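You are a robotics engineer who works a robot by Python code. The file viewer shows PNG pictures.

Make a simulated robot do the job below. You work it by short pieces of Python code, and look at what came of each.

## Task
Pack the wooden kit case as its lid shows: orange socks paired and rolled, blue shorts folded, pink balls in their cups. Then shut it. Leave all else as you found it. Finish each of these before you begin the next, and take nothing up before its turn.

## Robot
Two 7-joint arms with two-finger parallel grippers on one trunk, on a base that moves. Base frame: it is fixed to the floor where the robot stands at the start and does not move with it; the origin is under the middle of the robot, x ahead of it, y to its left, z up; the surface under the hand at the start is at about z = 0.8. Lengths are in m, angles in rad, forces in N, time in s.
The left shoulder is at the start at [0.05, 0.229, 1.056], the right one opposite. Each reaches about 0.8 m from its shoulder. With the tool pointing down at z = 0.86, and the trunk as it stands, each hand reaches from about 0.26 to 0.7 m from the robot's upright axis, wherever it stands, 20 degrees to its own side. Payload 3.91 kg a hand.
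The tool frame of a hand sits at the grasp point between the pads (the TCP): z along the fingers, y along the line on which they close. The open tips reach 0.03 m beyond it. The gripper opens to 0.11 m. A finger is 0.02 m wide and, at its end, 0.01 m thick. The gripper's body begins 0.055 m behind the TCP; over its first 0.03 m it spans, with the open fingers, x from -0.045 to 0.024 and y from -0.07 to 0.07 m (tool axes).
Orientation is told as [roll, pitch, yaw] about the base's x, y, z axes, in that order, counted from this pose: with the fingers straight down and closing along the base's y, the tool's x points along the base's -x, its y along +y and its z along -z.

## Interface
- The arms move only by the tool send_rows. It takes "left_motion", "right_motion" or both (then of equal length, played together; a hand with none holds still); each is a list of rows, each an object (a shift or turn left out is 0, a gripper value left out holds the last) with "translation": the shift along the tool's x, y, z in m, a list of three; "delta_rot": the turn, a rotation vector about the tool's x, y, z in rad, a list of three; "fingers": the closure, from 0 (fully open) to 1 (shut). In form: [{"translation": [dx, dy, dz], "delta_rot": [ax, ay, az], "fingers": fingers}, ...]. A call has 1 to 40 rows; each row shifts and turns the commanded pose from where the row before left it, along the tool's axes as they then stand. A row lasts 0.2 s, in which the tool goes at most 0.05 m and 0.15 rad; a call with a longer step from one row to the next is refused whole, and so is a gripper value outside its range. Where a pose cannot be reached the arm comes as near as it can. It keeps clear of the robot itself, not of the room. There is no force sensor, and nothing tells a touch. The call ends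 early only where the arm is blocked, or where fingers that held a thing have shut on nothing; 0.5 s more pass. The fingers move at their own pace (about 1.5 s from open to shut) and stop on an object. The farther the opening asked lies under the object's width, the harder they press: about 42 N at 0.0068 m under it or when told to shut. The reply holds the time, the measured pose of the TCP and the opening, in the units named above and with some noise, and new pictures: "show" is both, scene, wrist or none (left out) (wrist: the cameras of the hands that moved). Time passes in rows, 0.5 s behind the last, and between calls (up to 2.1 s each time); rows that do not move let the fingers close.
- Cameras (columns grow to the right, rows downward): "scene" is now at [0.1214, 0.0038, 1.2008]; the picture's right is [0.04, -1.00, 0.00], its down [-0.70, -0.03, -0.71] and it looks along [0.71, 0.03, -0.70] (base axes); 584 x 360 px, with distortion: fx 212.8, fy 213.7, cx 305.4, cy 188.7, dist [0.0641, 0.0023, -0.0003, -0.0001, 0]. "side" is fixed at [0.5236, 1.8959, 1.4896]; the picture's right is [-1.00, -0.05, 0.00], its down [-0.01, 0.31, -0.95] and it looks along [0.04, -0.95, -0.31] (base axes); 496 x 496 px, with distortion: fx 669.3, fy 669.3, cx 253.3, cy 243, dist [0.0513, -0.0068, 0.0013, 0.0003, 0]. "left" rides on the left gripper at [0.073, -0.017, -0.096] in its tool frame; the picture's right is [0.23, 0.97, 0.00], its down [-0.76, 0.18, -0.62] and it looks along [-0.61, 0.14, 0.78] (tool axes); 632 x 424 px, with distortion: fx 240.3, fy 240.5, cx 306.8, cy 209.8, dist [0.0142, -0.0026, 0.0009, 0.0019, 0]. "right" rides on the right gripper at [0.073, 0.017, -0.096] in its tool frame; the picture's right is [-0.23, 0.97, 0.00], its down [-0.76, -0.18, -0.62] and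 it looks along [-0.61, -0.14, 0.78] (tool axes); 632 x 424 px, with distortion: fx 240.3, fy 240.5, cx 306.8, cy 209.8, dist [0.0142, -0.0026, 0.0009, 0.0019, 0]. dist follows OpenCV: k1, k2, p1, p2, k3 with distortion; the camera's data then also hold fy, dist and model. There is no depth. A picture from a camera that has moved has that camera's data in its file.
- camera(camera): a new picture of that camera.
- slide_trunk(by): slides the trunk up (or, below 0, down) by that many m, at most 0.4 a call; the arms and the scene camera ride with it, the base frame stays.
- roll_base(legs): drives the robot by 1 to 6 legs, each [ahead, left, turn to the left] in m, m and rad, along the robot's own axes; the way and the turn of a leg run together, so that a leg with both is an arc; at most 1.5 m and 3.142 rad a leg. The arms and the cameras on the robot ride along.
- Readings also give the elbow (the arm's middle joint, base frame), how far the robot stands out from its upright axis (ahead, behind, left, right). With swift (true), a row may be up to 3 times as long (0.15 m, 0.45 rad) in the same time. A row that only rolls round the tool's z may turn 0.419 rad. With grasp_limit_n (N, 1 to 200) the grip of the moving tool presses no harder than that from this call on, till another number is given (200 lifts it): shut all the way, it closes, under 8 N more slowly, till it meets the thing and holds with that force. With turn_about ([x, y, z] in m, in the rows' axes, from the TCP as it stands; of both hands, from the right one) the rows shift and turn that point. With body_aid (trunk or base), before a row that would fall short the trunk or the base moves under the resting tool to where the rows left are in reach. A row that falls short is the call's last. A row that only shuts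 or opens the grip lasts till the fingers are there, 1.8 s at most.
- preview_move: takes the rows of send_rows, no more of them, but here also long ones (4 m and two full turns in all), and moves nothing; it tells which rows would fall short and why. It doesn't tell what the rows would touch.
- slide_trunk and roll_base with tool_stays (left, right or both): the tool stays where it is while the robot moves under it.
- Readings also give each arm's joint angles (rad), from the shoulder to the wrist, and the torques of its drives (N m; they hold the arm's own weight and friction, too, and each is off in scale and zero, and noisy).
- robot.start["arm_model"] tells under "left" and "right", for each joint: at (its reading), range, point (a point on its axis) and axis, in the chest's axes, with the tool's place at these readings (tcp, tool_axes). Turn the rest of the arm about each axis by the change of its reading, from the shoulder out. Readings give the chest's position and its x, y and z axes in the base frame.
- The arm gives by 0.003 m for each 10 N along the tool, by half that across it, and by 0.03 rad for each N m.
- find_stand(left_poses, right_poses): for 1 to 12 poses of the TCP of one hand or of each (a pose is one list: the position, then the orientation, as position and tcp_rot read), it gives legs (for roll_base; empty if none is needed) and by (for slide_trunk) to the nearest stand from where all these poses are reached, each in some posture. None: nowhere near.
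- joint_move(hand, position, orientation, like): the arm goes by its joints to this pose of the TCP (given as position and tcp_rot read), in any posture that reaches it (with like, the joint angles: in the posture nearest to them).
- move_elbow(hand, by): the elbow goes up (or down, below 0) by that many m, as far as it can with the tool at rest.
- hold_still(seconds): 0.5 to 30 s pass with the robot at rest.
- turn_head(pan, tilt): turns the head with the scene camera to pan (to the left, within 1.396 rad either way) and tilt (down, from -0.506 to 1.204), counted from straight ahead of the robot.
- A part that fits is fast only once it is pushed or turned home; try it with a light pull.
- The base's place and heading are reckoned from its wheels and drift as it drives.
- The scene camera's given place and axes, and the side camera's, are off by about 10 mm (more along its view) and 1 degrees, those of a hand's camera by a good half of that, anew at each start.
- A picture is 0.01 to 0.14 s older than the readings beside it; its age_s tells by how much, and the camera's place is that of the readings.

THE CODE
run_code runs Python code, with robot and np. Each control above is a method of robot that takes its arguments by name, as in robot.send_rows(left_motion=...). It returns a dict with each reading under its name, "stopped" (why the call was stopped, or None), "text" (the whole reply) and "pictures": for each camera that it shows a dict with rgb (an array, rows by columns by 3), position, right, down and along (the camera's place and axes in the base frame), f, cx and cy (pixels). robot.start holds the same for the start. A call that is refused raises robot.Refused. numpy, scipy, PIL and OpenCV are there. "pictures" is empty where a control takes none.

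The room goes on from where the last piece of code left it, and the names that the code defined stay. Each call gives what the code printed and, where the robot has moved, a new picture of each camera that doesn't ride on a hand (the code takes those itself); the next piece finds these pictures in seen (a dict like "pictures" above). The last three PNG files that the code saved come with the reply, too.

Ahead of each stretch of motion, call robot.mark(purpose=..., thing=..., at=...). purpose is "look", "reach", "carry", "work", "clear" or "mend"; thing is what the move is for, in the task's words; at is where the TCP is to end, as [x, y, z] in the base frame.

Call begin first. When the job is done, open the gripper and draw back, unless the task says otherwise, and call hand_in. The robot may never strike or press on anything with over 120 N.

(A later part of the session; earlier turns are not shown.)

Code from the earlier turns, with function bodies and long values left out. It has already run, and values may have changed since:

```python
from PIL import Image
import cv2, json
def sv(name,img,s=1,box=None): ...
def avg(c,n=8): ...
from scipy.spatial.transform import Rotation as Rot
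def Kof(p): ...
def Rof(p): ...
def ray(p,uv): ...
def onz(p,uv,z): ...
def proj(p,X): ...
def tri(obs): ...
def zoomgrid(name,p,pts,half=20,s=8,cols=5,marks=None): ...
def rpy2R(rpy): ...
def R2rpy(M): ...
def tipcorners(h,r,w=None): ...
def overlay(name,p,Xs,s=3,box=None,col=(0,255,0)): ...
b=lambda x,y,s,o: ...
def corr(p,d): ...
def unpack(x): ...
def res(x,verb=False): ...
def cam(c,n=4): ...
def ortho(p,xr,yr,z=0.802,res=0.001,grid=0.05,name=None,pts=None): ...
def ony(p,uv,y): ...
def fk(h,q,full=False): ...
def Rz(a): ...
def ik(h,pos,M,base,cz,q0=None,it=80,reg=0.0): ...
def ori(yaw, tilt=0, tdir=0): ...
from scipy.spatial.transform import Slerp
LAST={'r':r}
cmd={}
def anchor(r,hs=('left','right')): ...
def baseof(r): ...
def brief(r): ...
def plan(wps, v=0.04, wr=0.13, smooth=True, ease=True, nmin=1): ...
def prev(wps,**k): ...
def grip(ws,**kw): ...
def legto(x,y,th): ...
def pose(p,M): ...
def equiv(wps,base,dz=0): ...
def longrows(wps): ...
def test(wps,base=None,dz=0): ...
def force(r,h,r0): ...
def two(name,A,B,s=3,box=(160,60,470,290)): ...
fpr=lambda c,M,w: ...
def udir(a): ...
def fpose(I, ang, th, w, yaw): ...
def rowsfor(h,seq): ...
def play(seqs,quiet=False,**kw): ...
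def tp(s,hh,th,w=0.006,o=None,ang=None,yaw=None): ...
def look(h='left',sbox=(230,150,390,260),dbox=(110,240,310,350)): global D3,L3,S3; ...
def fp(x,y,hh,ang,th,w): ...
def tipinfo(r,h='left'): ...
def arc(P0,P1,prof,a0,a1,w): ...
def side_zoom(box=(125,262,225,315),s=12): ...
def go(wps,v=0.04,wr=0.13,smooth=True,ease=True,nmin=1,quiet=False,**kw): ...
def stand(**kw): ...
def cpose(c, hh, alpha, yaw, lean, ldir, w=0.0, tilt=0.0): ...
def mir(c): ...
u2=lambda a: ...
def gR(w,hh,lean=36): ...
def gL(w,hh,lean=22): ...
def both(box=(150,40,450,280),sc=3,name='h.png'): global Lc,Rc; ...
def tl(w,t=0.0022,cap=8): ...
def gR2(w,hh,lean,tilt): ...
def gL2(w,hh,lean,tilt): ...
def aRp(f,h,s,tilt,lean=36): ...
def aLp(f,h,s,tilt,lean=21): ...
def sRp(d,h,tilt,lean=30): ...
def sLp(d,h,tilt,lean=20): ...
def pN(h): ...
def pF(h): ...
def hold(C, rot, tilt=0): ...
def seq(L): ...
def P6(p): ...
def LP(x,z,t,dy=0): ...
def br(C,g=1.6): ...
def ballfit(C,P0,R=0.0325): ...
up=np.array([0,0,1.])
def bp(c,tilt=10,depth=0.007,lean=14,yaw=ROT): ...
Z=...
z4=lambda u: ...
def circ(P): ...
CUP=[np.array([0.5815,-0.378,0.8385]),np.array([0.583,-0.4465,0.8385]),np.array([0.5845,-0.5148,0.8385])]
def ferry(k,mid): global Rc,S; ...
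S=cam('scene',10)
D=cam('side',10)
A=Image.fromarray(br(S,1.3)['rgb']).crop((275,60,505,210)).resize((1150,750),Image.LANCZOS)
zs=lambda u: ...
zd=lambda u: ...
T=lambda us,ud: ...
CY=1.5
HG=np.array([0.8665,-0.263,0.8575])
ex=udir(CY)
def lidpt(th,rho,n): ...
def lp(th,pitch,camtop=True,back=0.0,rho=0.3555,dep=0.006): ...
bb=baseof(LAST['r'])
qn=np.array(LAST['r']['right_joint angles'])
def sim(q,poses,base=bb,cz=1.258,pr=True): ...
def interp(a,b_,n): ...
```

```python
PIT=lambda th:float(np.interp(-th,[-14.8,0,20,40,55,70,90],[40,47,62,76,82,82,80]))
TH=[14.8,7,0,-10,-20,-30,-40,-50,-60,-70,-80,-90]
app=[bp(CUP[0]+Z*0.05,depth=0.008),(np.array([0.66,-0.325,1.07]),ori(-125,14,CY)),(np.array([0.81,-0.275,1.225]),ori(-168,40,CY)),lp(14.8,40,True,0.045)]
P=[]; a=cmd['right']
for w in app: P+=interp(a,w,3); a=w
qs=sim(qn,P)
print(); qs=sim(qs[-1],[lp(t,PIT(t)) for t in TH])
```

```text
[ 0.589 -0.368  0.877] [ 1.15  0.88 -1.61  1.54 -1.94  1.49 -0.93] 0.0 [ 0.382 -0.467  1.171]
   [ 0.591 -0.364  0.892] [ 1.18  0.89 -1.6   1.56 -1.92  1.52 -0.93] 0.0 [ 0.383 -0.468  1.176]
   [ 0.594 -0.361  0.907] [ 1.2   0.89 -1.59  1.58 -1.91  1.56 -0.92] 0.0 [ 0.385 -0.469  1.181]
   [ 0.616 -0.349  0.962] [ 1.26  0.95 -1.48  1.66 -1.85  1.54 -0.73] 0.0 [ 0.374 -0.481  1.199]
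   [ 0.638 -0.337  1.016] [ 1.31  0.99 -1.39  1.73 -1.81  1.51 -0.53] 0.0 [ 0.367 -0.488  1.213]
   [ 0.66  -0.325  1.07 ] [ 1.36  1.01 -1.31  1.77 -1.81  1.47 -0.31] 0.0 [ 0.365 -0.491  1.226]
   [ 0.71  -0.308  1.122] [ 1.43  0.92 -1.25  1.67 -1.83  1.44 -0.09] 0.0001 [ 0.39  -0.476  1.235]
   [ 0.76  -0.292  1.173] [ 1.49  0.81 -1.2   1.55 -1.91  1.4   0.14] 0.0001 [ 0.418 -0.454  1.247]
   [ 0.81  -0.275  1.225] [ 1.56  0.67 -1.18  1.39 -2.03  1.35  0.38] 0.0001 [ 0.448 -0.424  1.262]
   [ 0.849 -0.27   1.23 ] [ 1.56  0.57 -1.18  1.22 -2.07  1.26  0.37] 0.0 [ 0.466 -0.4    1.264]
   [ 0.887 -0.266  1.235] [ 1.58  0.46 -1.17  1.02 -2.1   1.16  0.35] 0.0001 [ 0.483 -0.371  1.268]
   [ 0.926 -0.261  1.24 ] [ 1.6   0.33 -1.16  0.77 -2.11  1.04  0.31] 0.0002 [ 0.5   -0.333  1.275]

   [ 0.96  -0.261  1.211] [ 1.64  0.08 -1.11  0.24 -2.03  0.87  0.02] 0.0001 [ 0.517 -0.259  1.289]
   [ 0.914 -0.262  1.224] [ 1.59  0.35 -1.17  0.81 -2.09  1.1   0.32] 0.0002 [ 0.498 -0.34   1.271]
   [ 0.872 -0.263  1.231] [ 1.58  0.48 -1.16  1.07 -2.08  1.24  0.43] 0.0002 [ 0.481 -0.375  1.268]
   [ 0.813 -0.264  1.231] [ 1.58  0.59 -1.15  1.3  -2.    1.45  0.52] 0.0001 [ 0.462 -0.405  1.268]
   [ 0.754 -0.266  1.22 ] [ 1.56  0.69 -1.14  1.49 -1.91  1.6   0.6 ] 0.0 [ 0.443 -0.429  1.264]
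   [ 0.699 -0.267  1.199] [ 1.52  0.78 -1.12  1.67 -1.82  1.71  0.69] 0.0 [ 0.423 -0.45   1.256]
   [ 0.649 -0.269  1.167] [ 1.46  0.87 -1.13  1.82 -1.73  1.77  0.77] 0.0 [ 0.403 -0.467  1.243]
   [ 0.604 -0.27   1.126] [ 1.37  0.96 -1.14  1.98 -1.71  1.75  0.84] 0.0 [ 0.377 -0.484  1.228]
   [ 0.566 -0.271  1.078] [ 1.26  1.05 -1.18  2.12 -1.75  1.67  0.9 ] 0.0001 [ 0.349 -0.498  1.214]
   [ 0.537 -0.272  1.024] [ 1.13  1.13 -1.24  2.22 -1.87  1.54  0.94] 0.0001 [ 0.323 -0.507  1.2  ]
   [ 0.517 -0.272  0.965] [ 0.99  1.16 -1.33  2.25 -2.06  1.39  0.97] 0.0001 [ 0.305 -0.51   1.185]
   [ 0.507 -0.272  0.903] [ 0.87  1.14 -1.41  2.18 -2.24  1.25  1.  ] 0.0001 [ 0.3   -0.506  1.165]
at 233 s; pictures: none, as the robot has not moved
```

```python
robot.mark(purpose='clear',thing='pink ball',at=list(app[0][0]))
r=grip({'right':0.068})
app[-1]=lp(14.8,36,True,0.04)
W={'right':[(*app[0],0.068)]+[(*a,0.088) for a in app[1:]]}
rows=plan(W,0.04,0.13,True,True,1); pv=robot.preview_move(**rows); print(len(rows['right_motion']),pv['text'])
if 'every row' in pv['text']:
    robot.mark(purpose='reach',thing='wooden kit case lid',at=list(lp(14.8,36)[0]))
    r=go(W,v=0.04,wr=0.13)
    Rc=cam('right',6); sv('r.png',Rc['rgb'],2)
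    S=cam('scene',6); D=cam('side',6); sv('s.png',br(S,1.3)['rgb'],4,(270,20,550,350)); sv('d.png',br(D,1.5)['rgb'],5,(100,70,330,280))
```

```text
t 233.5 stopped None base [ 0.181  0.008 -0.089] chest [0.181 0.009 1.258]
 left: [0.5202 0.1695 0.9998] rpy [ 0.003 -0.002 -1.396] w 0.1099 q [ 1.71  0.94 -1.99  2.31  1.42 -1.29  0.07] tq [ 9.5 -0.7  5.  -0.1  0.1  0.   0. ] el [0.47 0.45 1.28] dev [ 0.2 -0.5 -0.2]
 right: [ 0.5845 -0.3719  0.8621] rpy [-0.171 -0.244 -1.546] w 0.0674 q [ 1.12  0.88 -1.62  1.52 -1.96  1.45 -0.94] tq [ 6.1  5.4  3.6  1.  -0.2  0.4 -0. ] el [ 0.38 -0.47  1.16] dev [-1.5 -0.2 -0.4]
19 every row is in reach
t 237.9 stopped None base [ 0.181  0.008 -0.089] chest [0.181 0.009 1.257]
 left: [0.5202 0.1694 0.9998] rpy [ 0.003 -0.002 -1.396] w 0.1099 q [ 1.71  0.94 -1.99  2.31  1.42 -1.29  0.07] tq [9.4 0.3 5.1 0.2 0.1 0.1 0. ] el [0.47 0.45 1.28] dev [ 0.2 -0.6 -0.2]
 right: [ 0.9256 -0.2617  1.2333] rpy [-0.002  0.939 -3.117] w 0.0886 q [ 1.57  0.38 -1.18  0.86 -2.16  0.98  0.38] tq [10.5  1.6  3.1  2.  -0.4 -0.5  0. ] el [ 0.49 -0.35  1.26] dev [-1.2 -0.3  0.1]
at 238 s; pictures: scene, side, r.png, s.png, d.png
```

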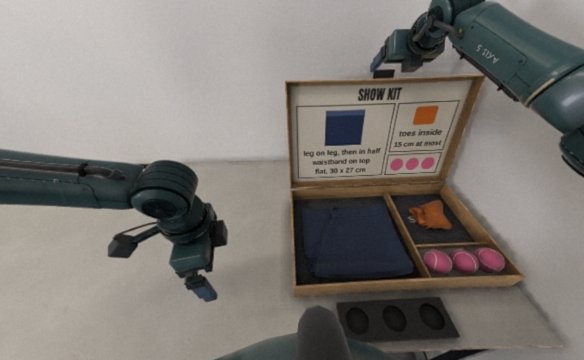

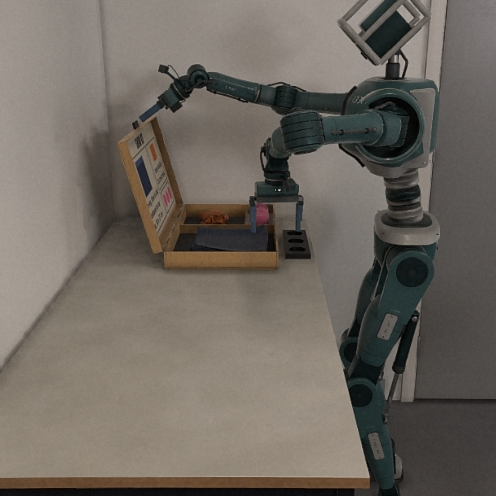

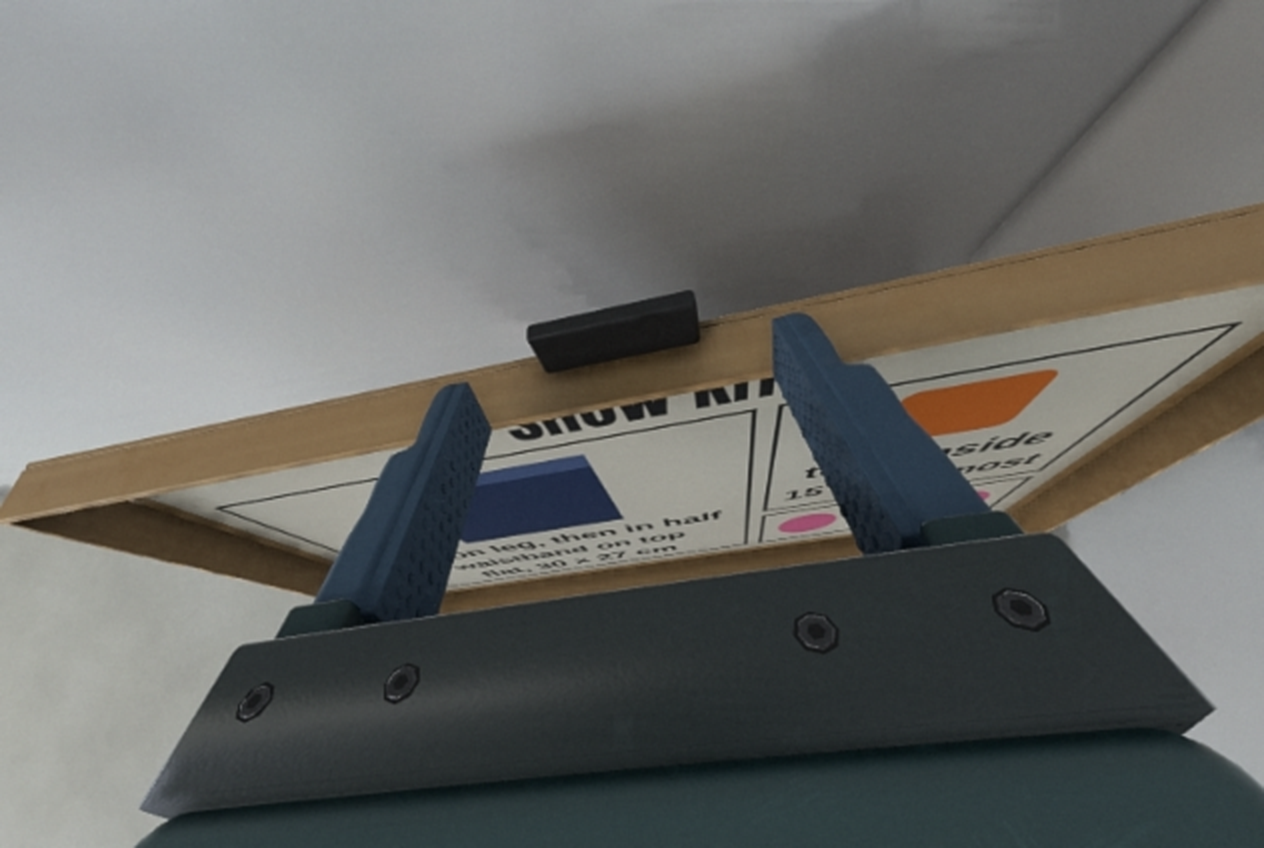

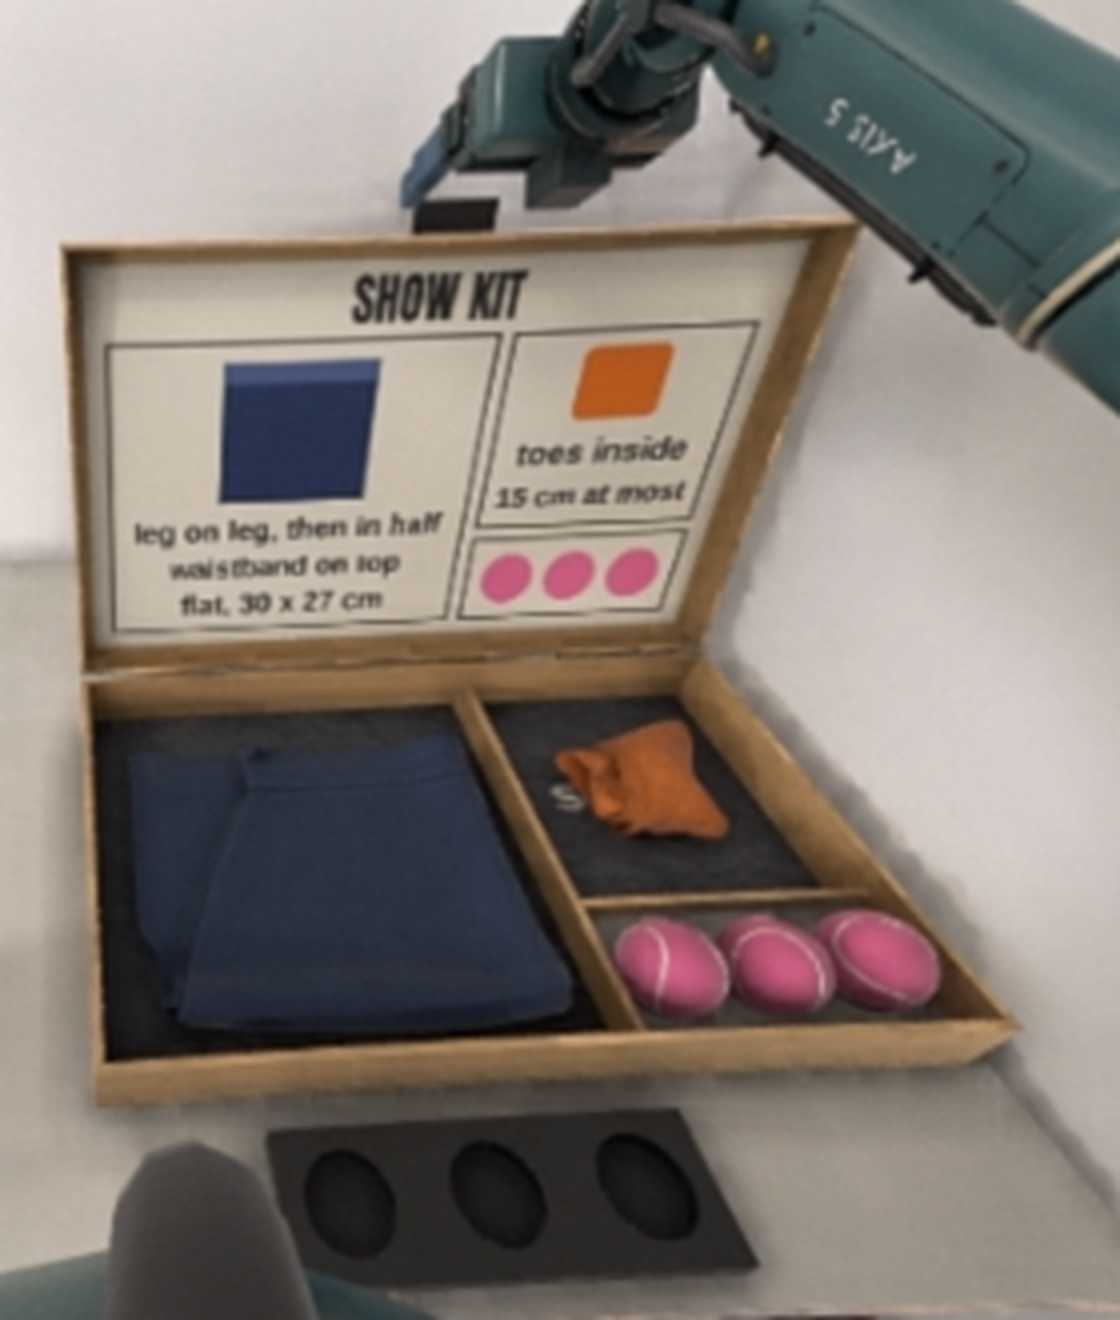

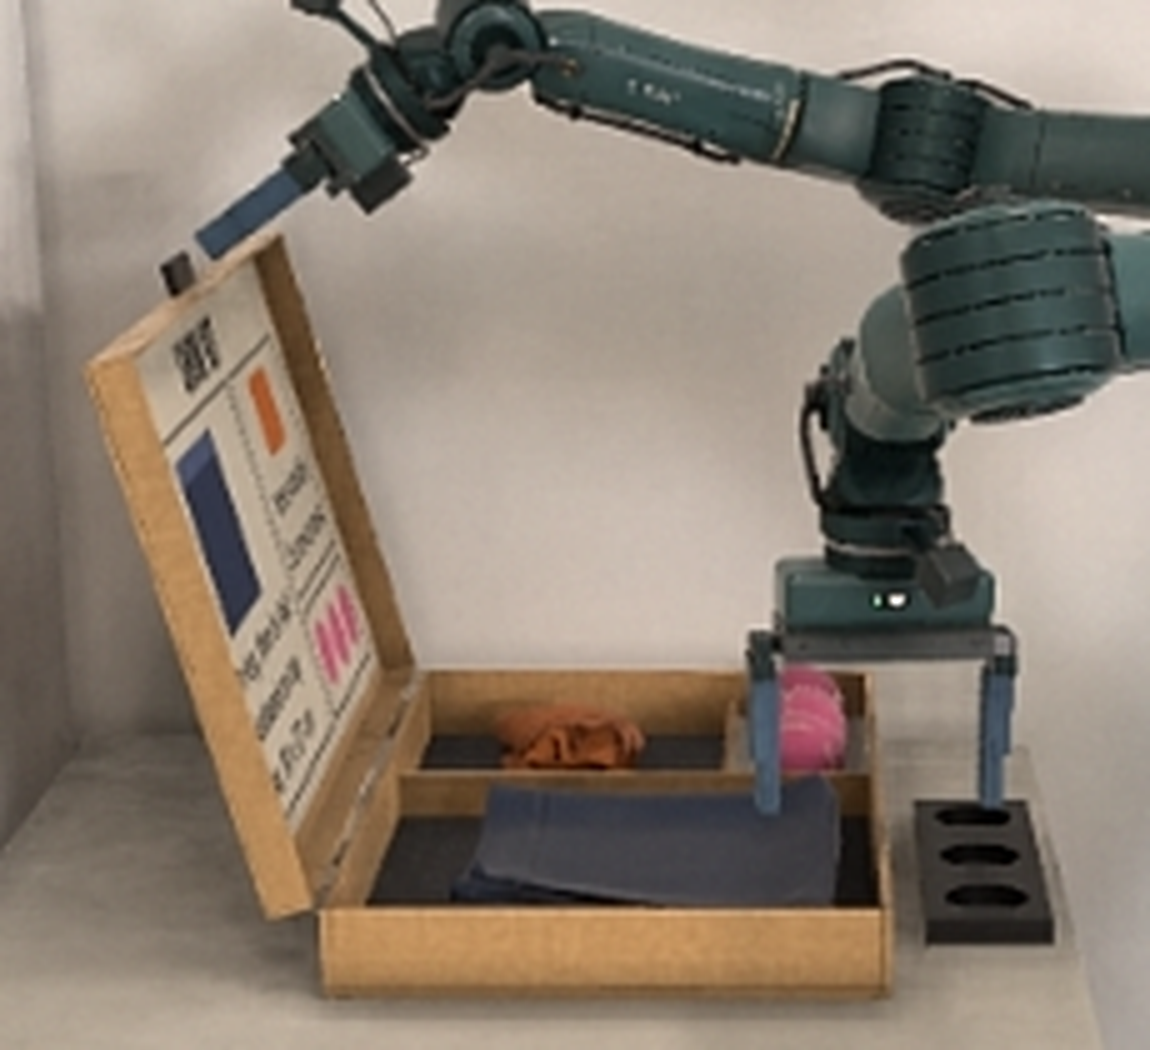

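```python
sv('r.png',br(Rc,1.6)['rgb'],8,(240,125,400,205))
r=LAST['r']; Mr=rpy2R(r['right_tcp_rot']); pr=np.array(r['right_position']); w=r['right_grip_width']
im=br(D,1.5)['rgb']; Z12=np.array(Image.fromarray(im).crop((125,103,165,135)).resize((1000,800),Image.LANCZOS))
for sx in(-0.01,0.01):
    for sy,col in((-1,(255,0,0)),(1,(0,255,0))):
        p=pr+Mr@[sx,sy*(w/2+0.01),0.03]; u=proj(D,p); print(p.round(4))
        cv2.circle(Z12,(int((u[0]+.5-125)*25),int((u[1]+.5-103)*25)),5,col,-1)
for rho in(0.34,0.359):
    u=proj(D,lidpt(14.8,rho,0.022)+[0,0.03,0]); cv2.circle(Z12,(int((u[0]+.5-125)*25),int((u[1]+.5-103)*25)),5,(255,255,0),-1)
Image.fromarray(Z12).save('d.png')
for nm,rho,n_ in(('tip back',0.359,0.0245),('tip front',0.359,0.0195),('base front',0.34,0.0195)):
    print(nm,[(np.array(proj(Rc,lidpt(14.8,rho,n_)+s*udir(CY+90)*0.03))*2).round(0) for s in(1,-1)])
print('rim front',(np.array(proj(Rc,lidpt(14.8,0.34,0)))*2).round(0),'rim back',(np.array(proj(Rc,lidpt(14.8,0.34,0.029)))*2).round(0))
```

```text
[ 0.9425 -0.2069  1.2076]
[ 0.9453 -0.3155  1.2074]
[ 0.9543 -0.2066  1.2237]
[ 0.9571 -0.3152  1.2236]
tip back [array([530., 332.]), array([696., 296.])]
tip front [array([530., 343.]), array([699., 306.])]
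base front [array([547., 374.]), array([702., 342.])]
rim front [628. 401.] rim back [620. 339.]
at 238 s; pictures: r.png, d.png
```

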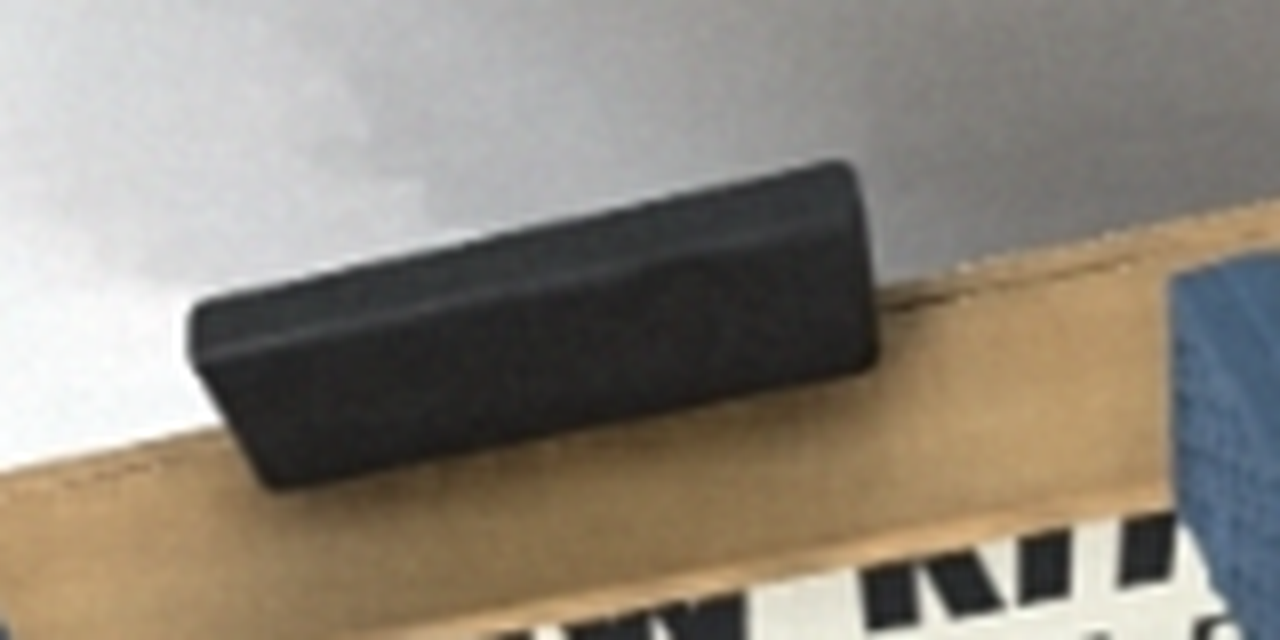

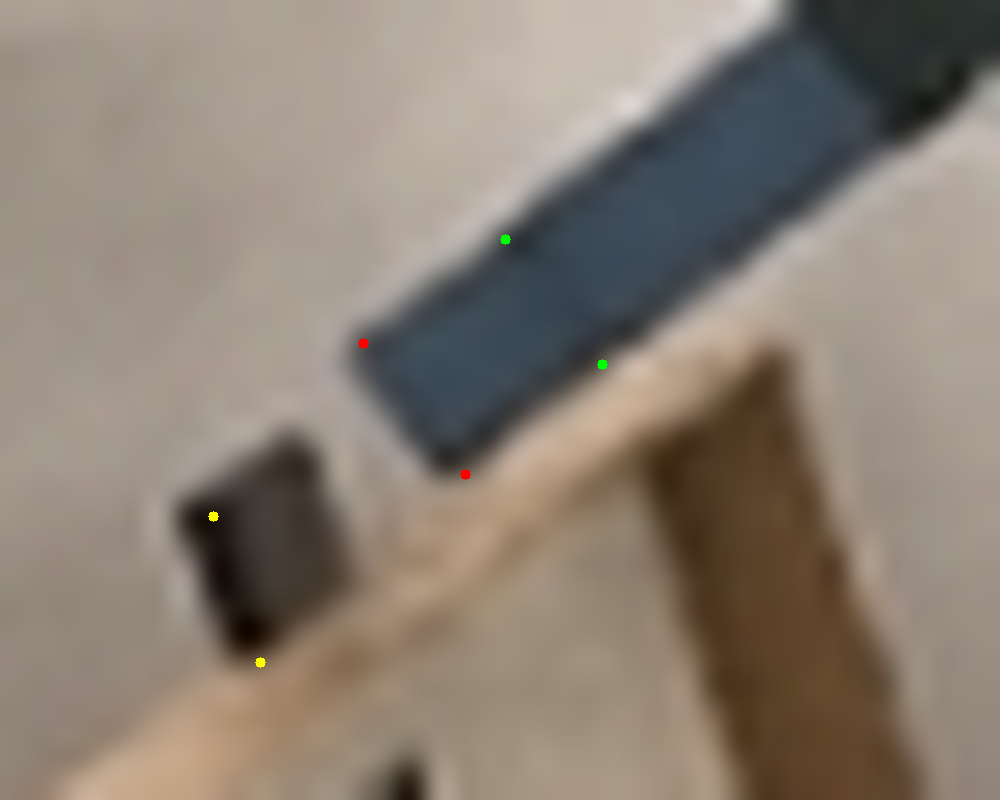

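```python
PIT=lambda th:float(np.interp(-th,[-14.8,0,20,40,55,70,90],[36,45,61,75,81,82,80]))
def lq(th,back=0.0): 
    M=ori(CY+180,90-PIT(th),CY); return lidpt(th,0.357,0.0225)-M[:,2]*(0.03-0.007+back),M
r=go({'right':[(*lq(14.8),0.078)]},v=0.018,quiet=True)
r0=r
r=grip({'right':0.0},grasp_limit_n=35)
Rc=cam('right',2); sv('r0.png',br(Rc,1.4)['rgb'],4,(200,110,440,260))
print(force(r,'right',r0).round(1))
if 0.052<r['right_grip_width']<0.066 and not r['stopped']:
    robot.mark(purpose='work',thing='wooden kit case lid',at=list(lq(-90)[0]))
    r=go({'right':[lq(t) for t in(10,5,0,-5,-10,-15,-20,-25,-30)]},v=0.024,wr=0.08)
    Rc=cam('right',2); sv('r.png',br(Rc,1.4)['rgb'],4,(200,110,440,260))
    D=cam('side',4); sv('d.png',br(D,1.5)['rgb'],5,(120,50,330,280))
```

```text
t 240.5 stopped None base [ 0.181  0.008 -0.089] chest [0.181 0.009 1.257]
 left: [0.5204 0.1699 0.9997] rpy [ 0.003 -0.002 -1.396] w 0.1099 q [ 1.71  0.94 -1.99  2.31  1.42 -1.29  0.07] tq [ 9.8 -0.4  5.3  0.5  0.1 -0.1  0. ] el [0.47 0.45 1.28] dev [ 0.4 -0.1 -0.3]
 right: [ 0.9598 -0.2578  1.2102] rpy [ 0.004  0.943 -3.108] w 0.0598 q [ 1.58  0.2  -1.16  0.51 -2.09  0.84  0.19] tq [11.9  5.2  2.   1.2 -0.7 -0.4  0.1] el [ 0.51 -0.3   1.27] dev [-1.   2.7 -0.2]
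[ 3.   4.9 -0.8]
t 243.7 stopped None base [ 0.181  0.008 -0.089] chest [0.182 0.009 1.258]
 left: [0.5205 0.17   0.9996] rpy [ 0.003 -0.002 -1.396] w 0.1099 q [ 1.71  0.94 -1.99  2.31  1.42 -1.29  0.07] tq [ 9.7 -1.1  5.3 -0.   0.1 -0.   0.1] el [0.47 0.45 1.28] dev [ 0.5  0.  -0.4]
 right: [ 0.699  -0.2657  1.1975] rpy [ 0.007  0.395 -3.116] w 0.0598 q [ 1.53  0.8  -1.15  1.7  -1.83  1.68  0.71] tq [ 8.2  4.   4.6 -1.8 -0.6  0.6 -0.1] el [ 0.42 -0.45  1.26] dev [ 0.1  1.7 -1.7]
at 244 s; pictures: scene, side, r0.png, r.png, d.png
```

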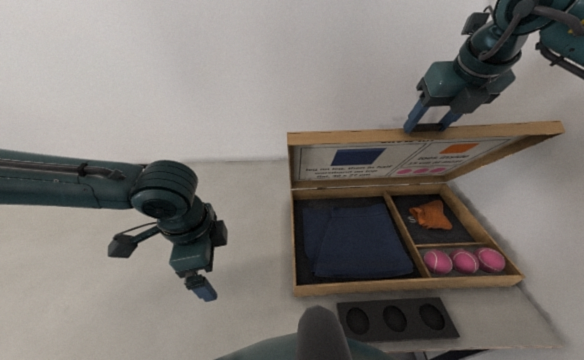

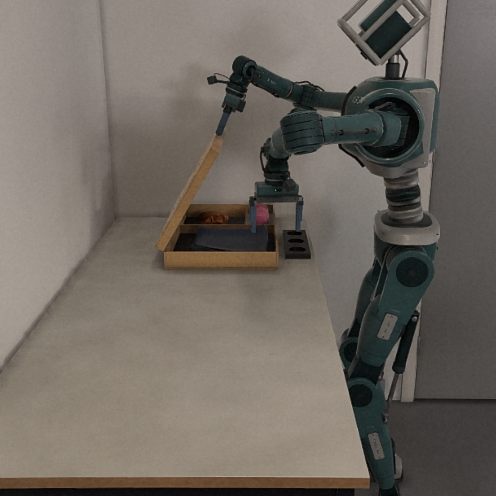

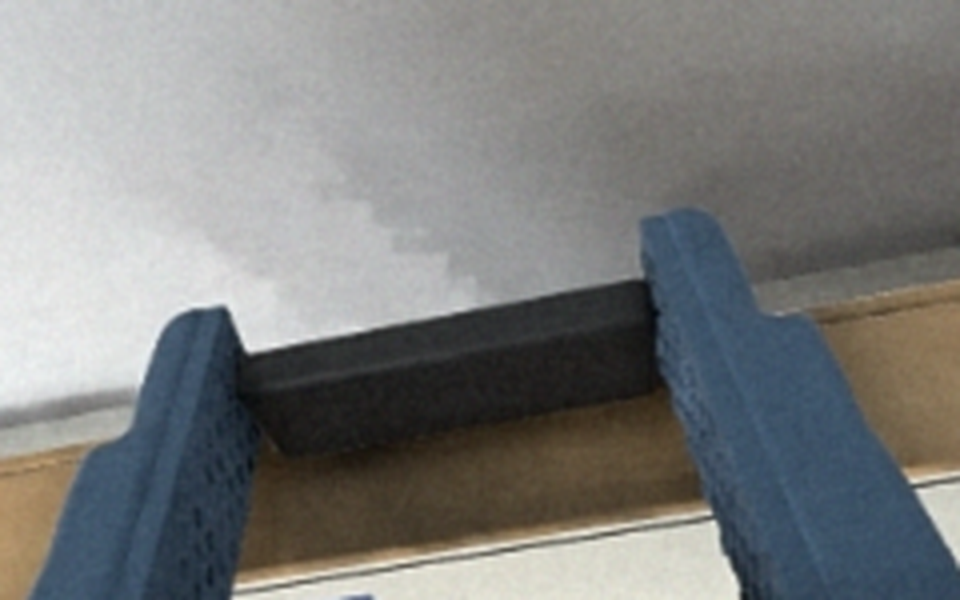

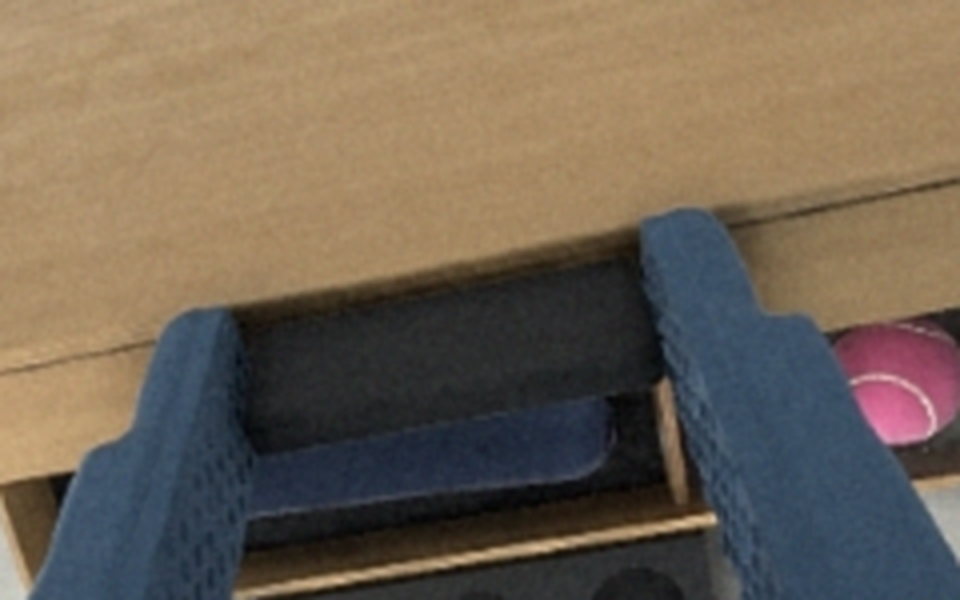

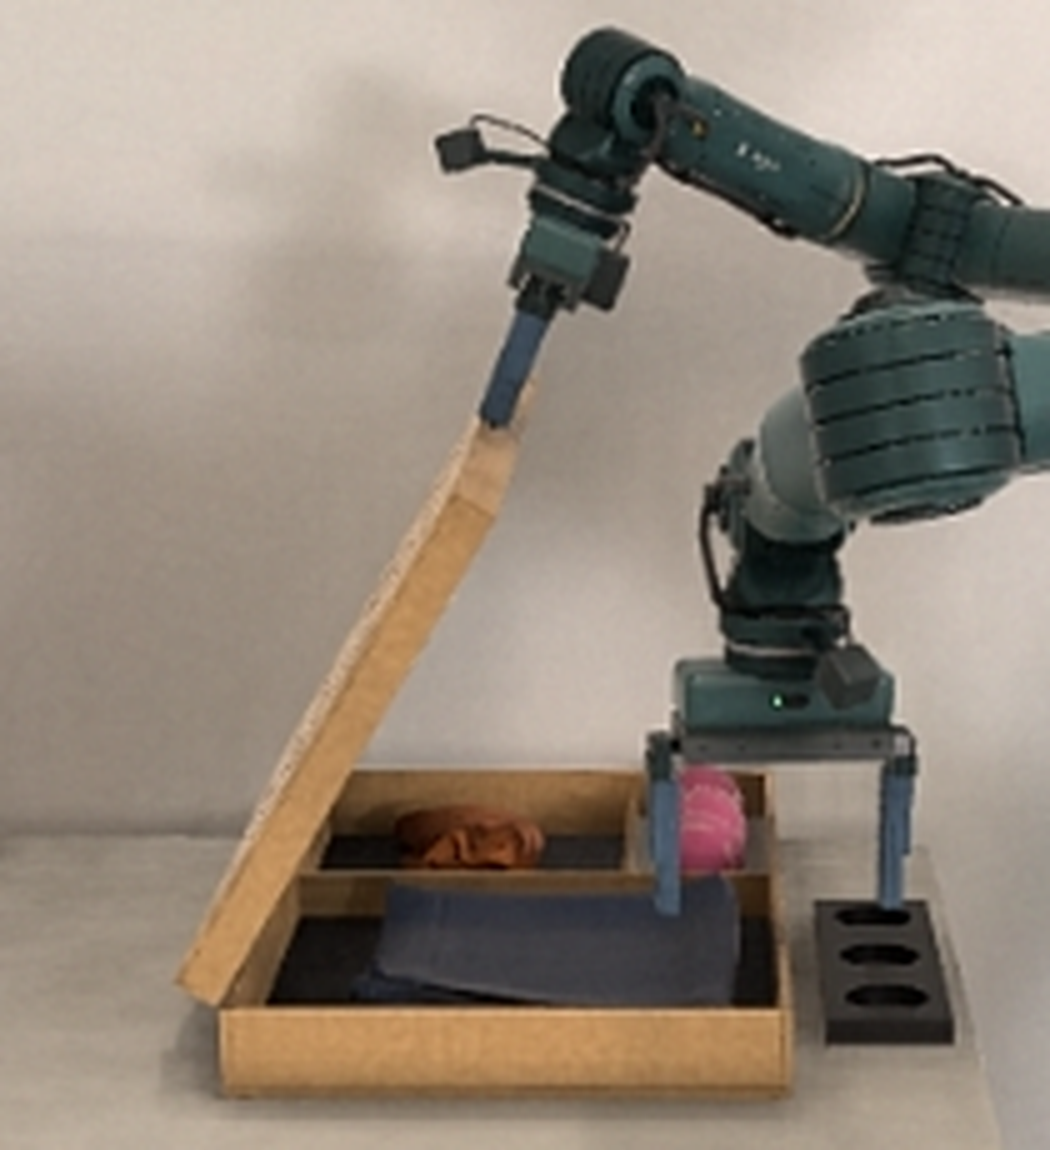

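```python
def lq2(th,back=0.0): p,M=lq(th,back); return p+[0,0.002,0],M
r=go({'right':[lq2(t) for t in(-35,-40,-45,-50,-55,-60,-65,-70,-75,-80,-84)]},v=0.024,wr=0.08); print([l for l in r['text'].split('\n') if 'stands' in l])
Rc=cam('right',2); sv('r.png',br(Rc,1.4)['rgb'],4,(200,110,440,260))
D=cam('side',4); sv('d.png',br(D,1.5)['rgb'],7,(150,150,320,280))
```

```text
t 247.2 stopped None base [ 0.181  0.008 -0.089] chest [0.182 0.008 1.256]
 left: [0.5207 0.1692 0.9998] rpy [ 0.003  0.    -1.396] w 0.1099 q [ 1.71  0.94 -1.99  2.31  1.42 -1.29  0.07] tq [ 9.6 -1.1  5.5  0.   0.1  0.   0. ] el [0.47 0.45 1.28] dev [ 0.7 -0.8 -0.2]
 right: [ 0.5119 -0.2712  0.9387] rpy [ 0.004  0.178 -3.115] w 0.06 q [ 0.99  1.16 -1.42  2.24 -2.15  1.32  1.01] tq [2.7 5.6 2.4 4.4 0.9 0.4 0. ] el [ 0.3  -0.51  1.18] dev [ 1.7 -0.9 -1.2]
['stands out: [0.43, 0.3, 0.54, 0.57]']
at 247 s; pictures: scene, side, r.png, d.png
```

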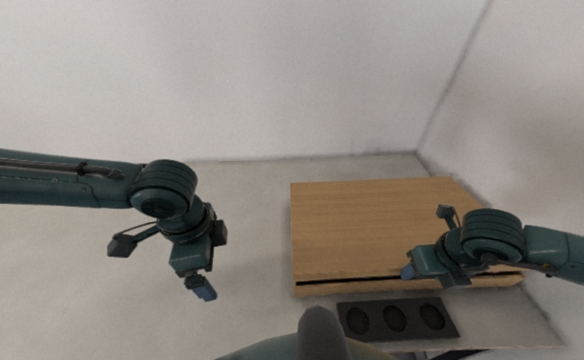

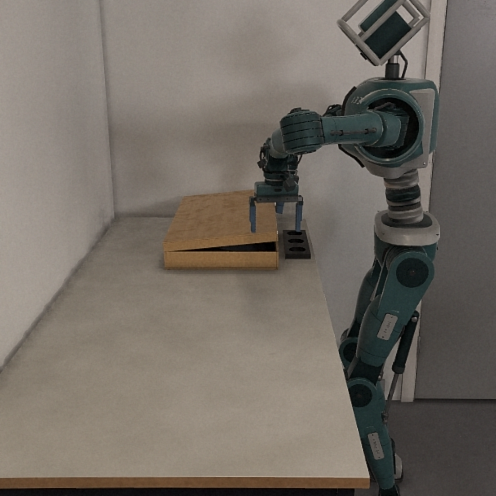

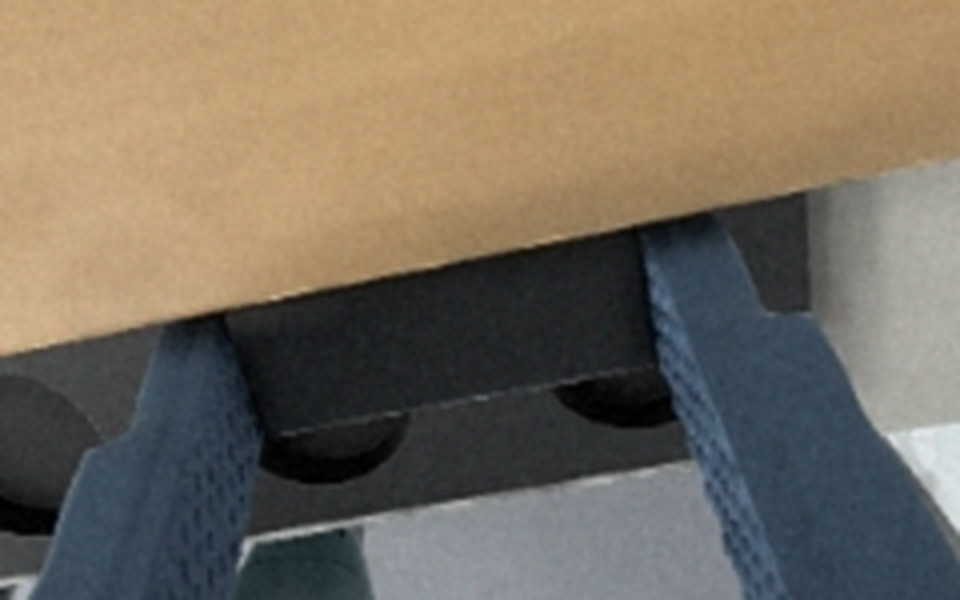

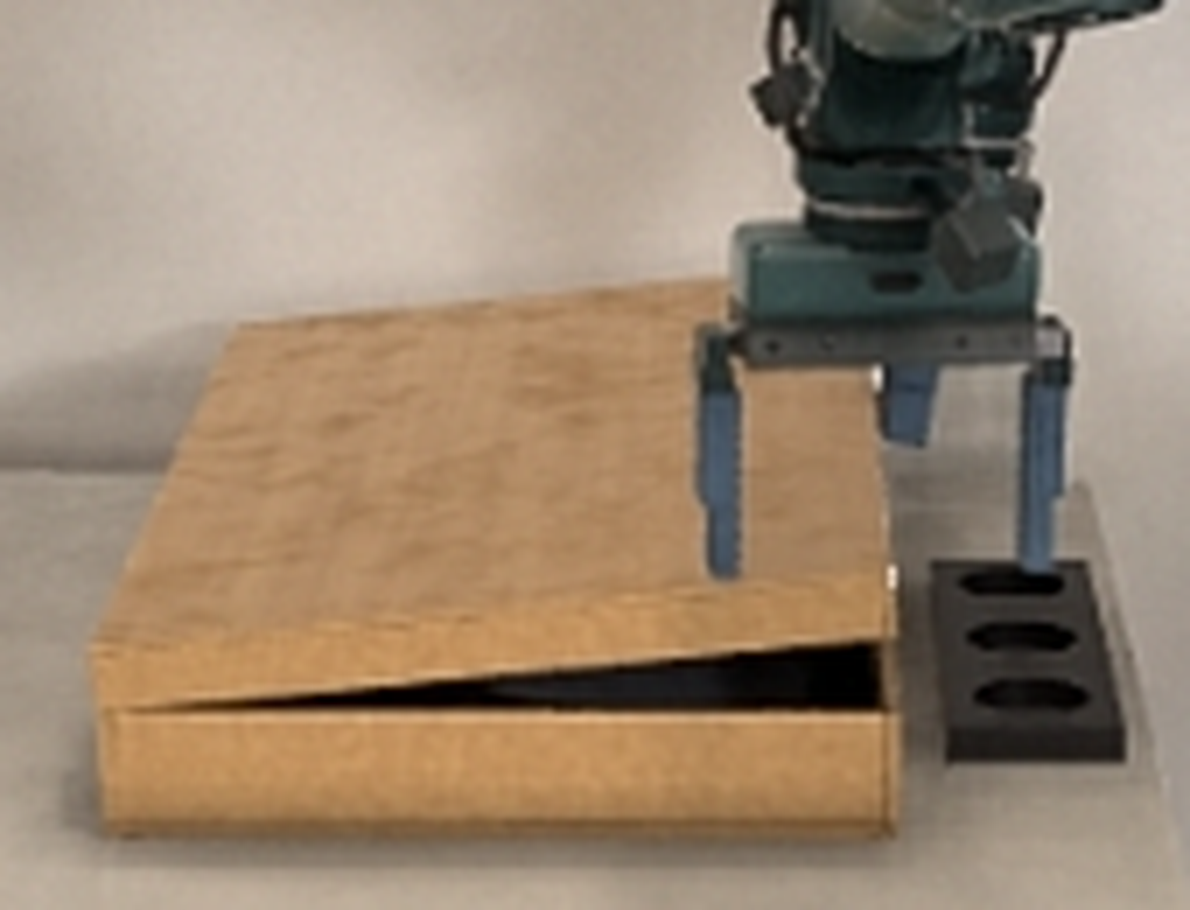

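```python
r0=LAST['r']
r=go({'right':[lq2(t) for t in(-87,-90.1)]},v=0.01,wr=0.05); print(force(r,'right',r0).round(1))
Rc=cam('right',2); sv('r.png',br(Rc,1.4)['rgb'],4,(200,110,440,260))
D=cam('side',4); sv('d.png',br(D,1.5)['rgb'],7,(150,170,320,280))
```

```text
t 248.7 stopped None base [ 0.181  0.008 -0.089] chest [0.181 0.008 1.256]
 left: [0.5204 0.1693 1.    ] rpy [ 0.003 -0.002 -1.396] w 0.1099 q [ 1.71  0.94 -1.99  2.31  1.42 -1.29  0.07] tq [ 9.4 -0.4  5.1 -0.1  0.   0.  -0. ] el [0.47 0.45 1.28] dev [ 0.4 -0.7  0. ]
 right: [ 0.5071 -0.2713  0.9031] rpy [ 0.003  0.188 -3.116] w 0.0598 q [ 0.91  1.14 -1.46  2.2  -2.26  1.24  1.03] tq [1.6 5.8 1.4 3.7 0.9 0.6 0. ] el [ 0.3  -0.51  1.17] dev [ 1.5 -0.8  1.1]
[-0.   0.7  3.7]
at 249 s; pictures: scene, side, r.png, d.png
```

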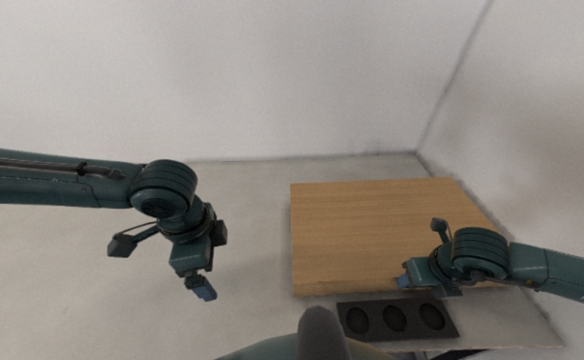

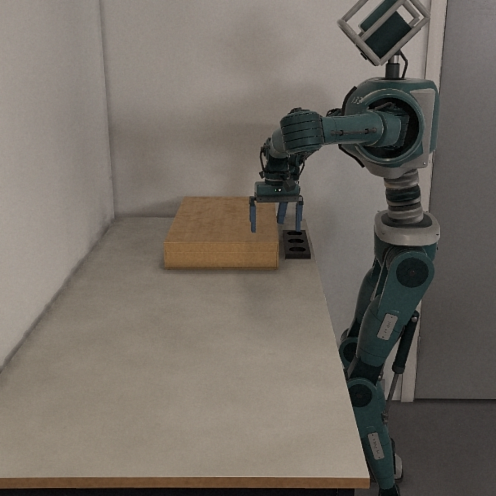

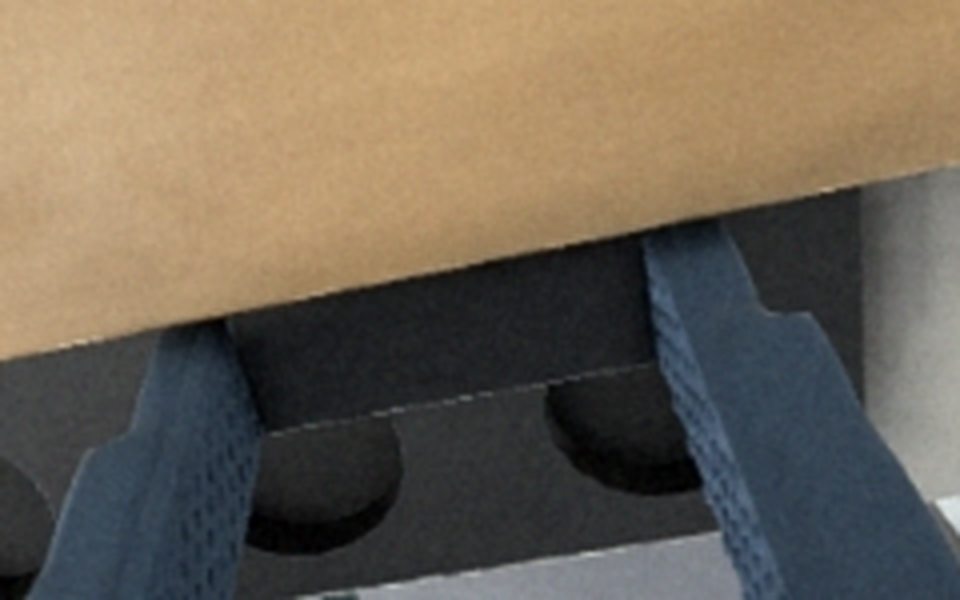

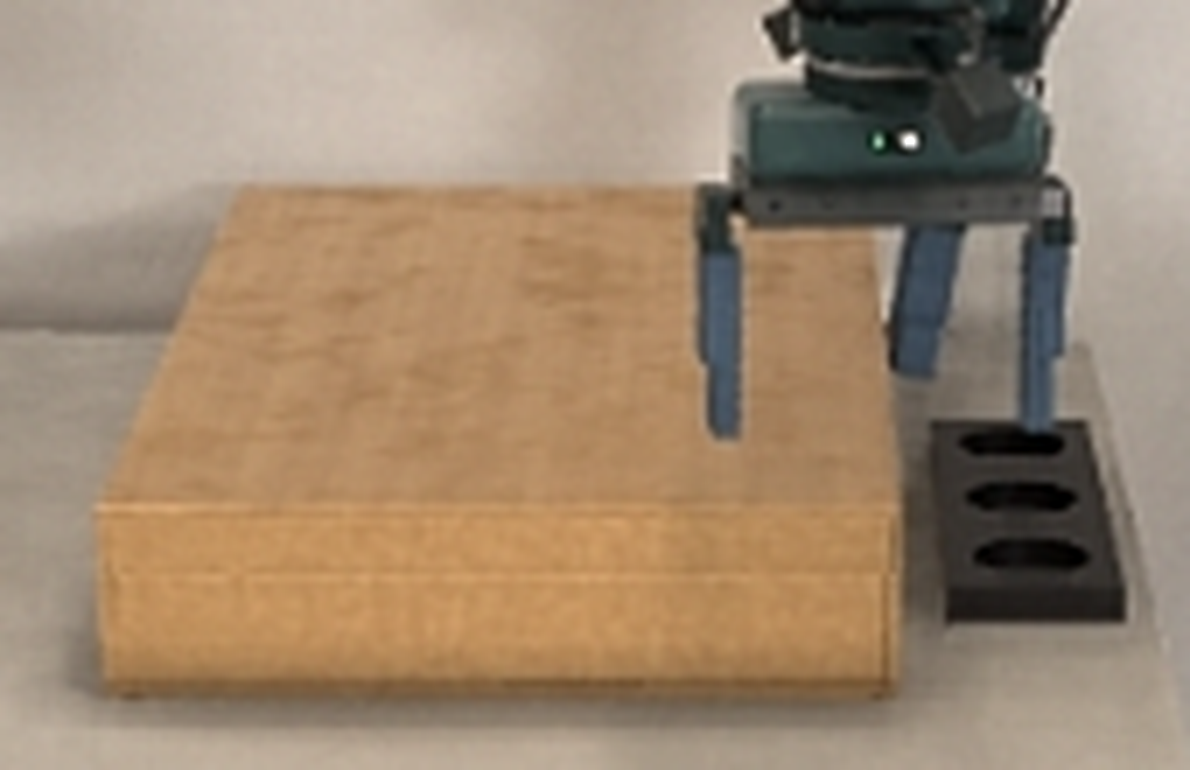

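```python
p,M=cmd['right']
robot.mark(purpose='clear',thing='wooden kit case lid',at=[0.48,-0.17,1.02])
r=grip({'right':0.085})
W={'right':[(p+[-0.008,0.004,0.035],M,0.11),(np.array([0.48,-0.17,1.02]),ori(CY+180,3,CY),0.11)]}
rows=plan(W,0.03,0.1,True,True,1); pv=robot.preview_move(**rows); print(pv['text'])
if 'every row' in pv['text']: r=go(W,v=0.03,wr=0.1)
S=cam('scene',6); D=cam('side',6); Lc=cam('left',3)
sv('s.png',br(S,1.2)['rgb'],4,(270,150,570,360)); sv('d.png',br(D,1.5)['rgb'],7,(150,170,320,280)); sv('l.png',Lc['rgb'],2)
```

```text
t 249.5 stopped None base [ 0.181  0.008 -0.089] chest [0.181 0.009 1.256]
 left: [0.5202 0.1693 0.9996] rpy [ 0.003 -0.002 -1.396] w 0.1099 q [ 1.71  0.94 -1.99  2.31  1.42 -1.29  0.07] tq [ 9.8 -0.   4.8  0.2  0.1  0.1  0. ] el [0.47 0.45 1.28] dev [ 0.2 -0.7 -0.4]
 right: [ 0.5045 -0.2712  0.9009] rpy [ 0.002  0.173 -3.115] w 0.0847 q [ 0.91  1.14 -1.46  2.19 -2.24  1.25  1.02] tq [ 4.   5.8  3.7  2.3 -0.1  0.2 -0.1] el [ 0.3  -0.51  1.17] dev [-1.1 -0.7 -1.1]
every row is in reach
t 251.5 stopped None base [ 0.181  0.008 -0.089] chest [0.181 0.009 1.257]
 left: [0.5202 0.1693 0.9997] rpy [ 0.003  0.    -1.396] w 0.1099 q [ 1.71  0.94 -1.99  2.31  1.42 -1.29  0.07] tq [10.   0.2  4.9  0.1  0.1  0.  -0. ] el [0.47 0.45 1.28] dev [ 0.2 -0.7 -0.3]
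 right: [ 0.4784 -0.17    1.0204] rpy [-0.002  0.057 -3.117] w 0.1099 q [ 1.16  0.84 -1.33  2.37 -1.87  1.7   1.35] tq [ 4.5  3.3  3.4  0.8 -0.1  0.2 -0. ] el [ 0.39 -0.46  1.17] dev [-1.6  0.   0.4]
at 252 s; pictures: scene, side, s.png, d.png, l.png
```

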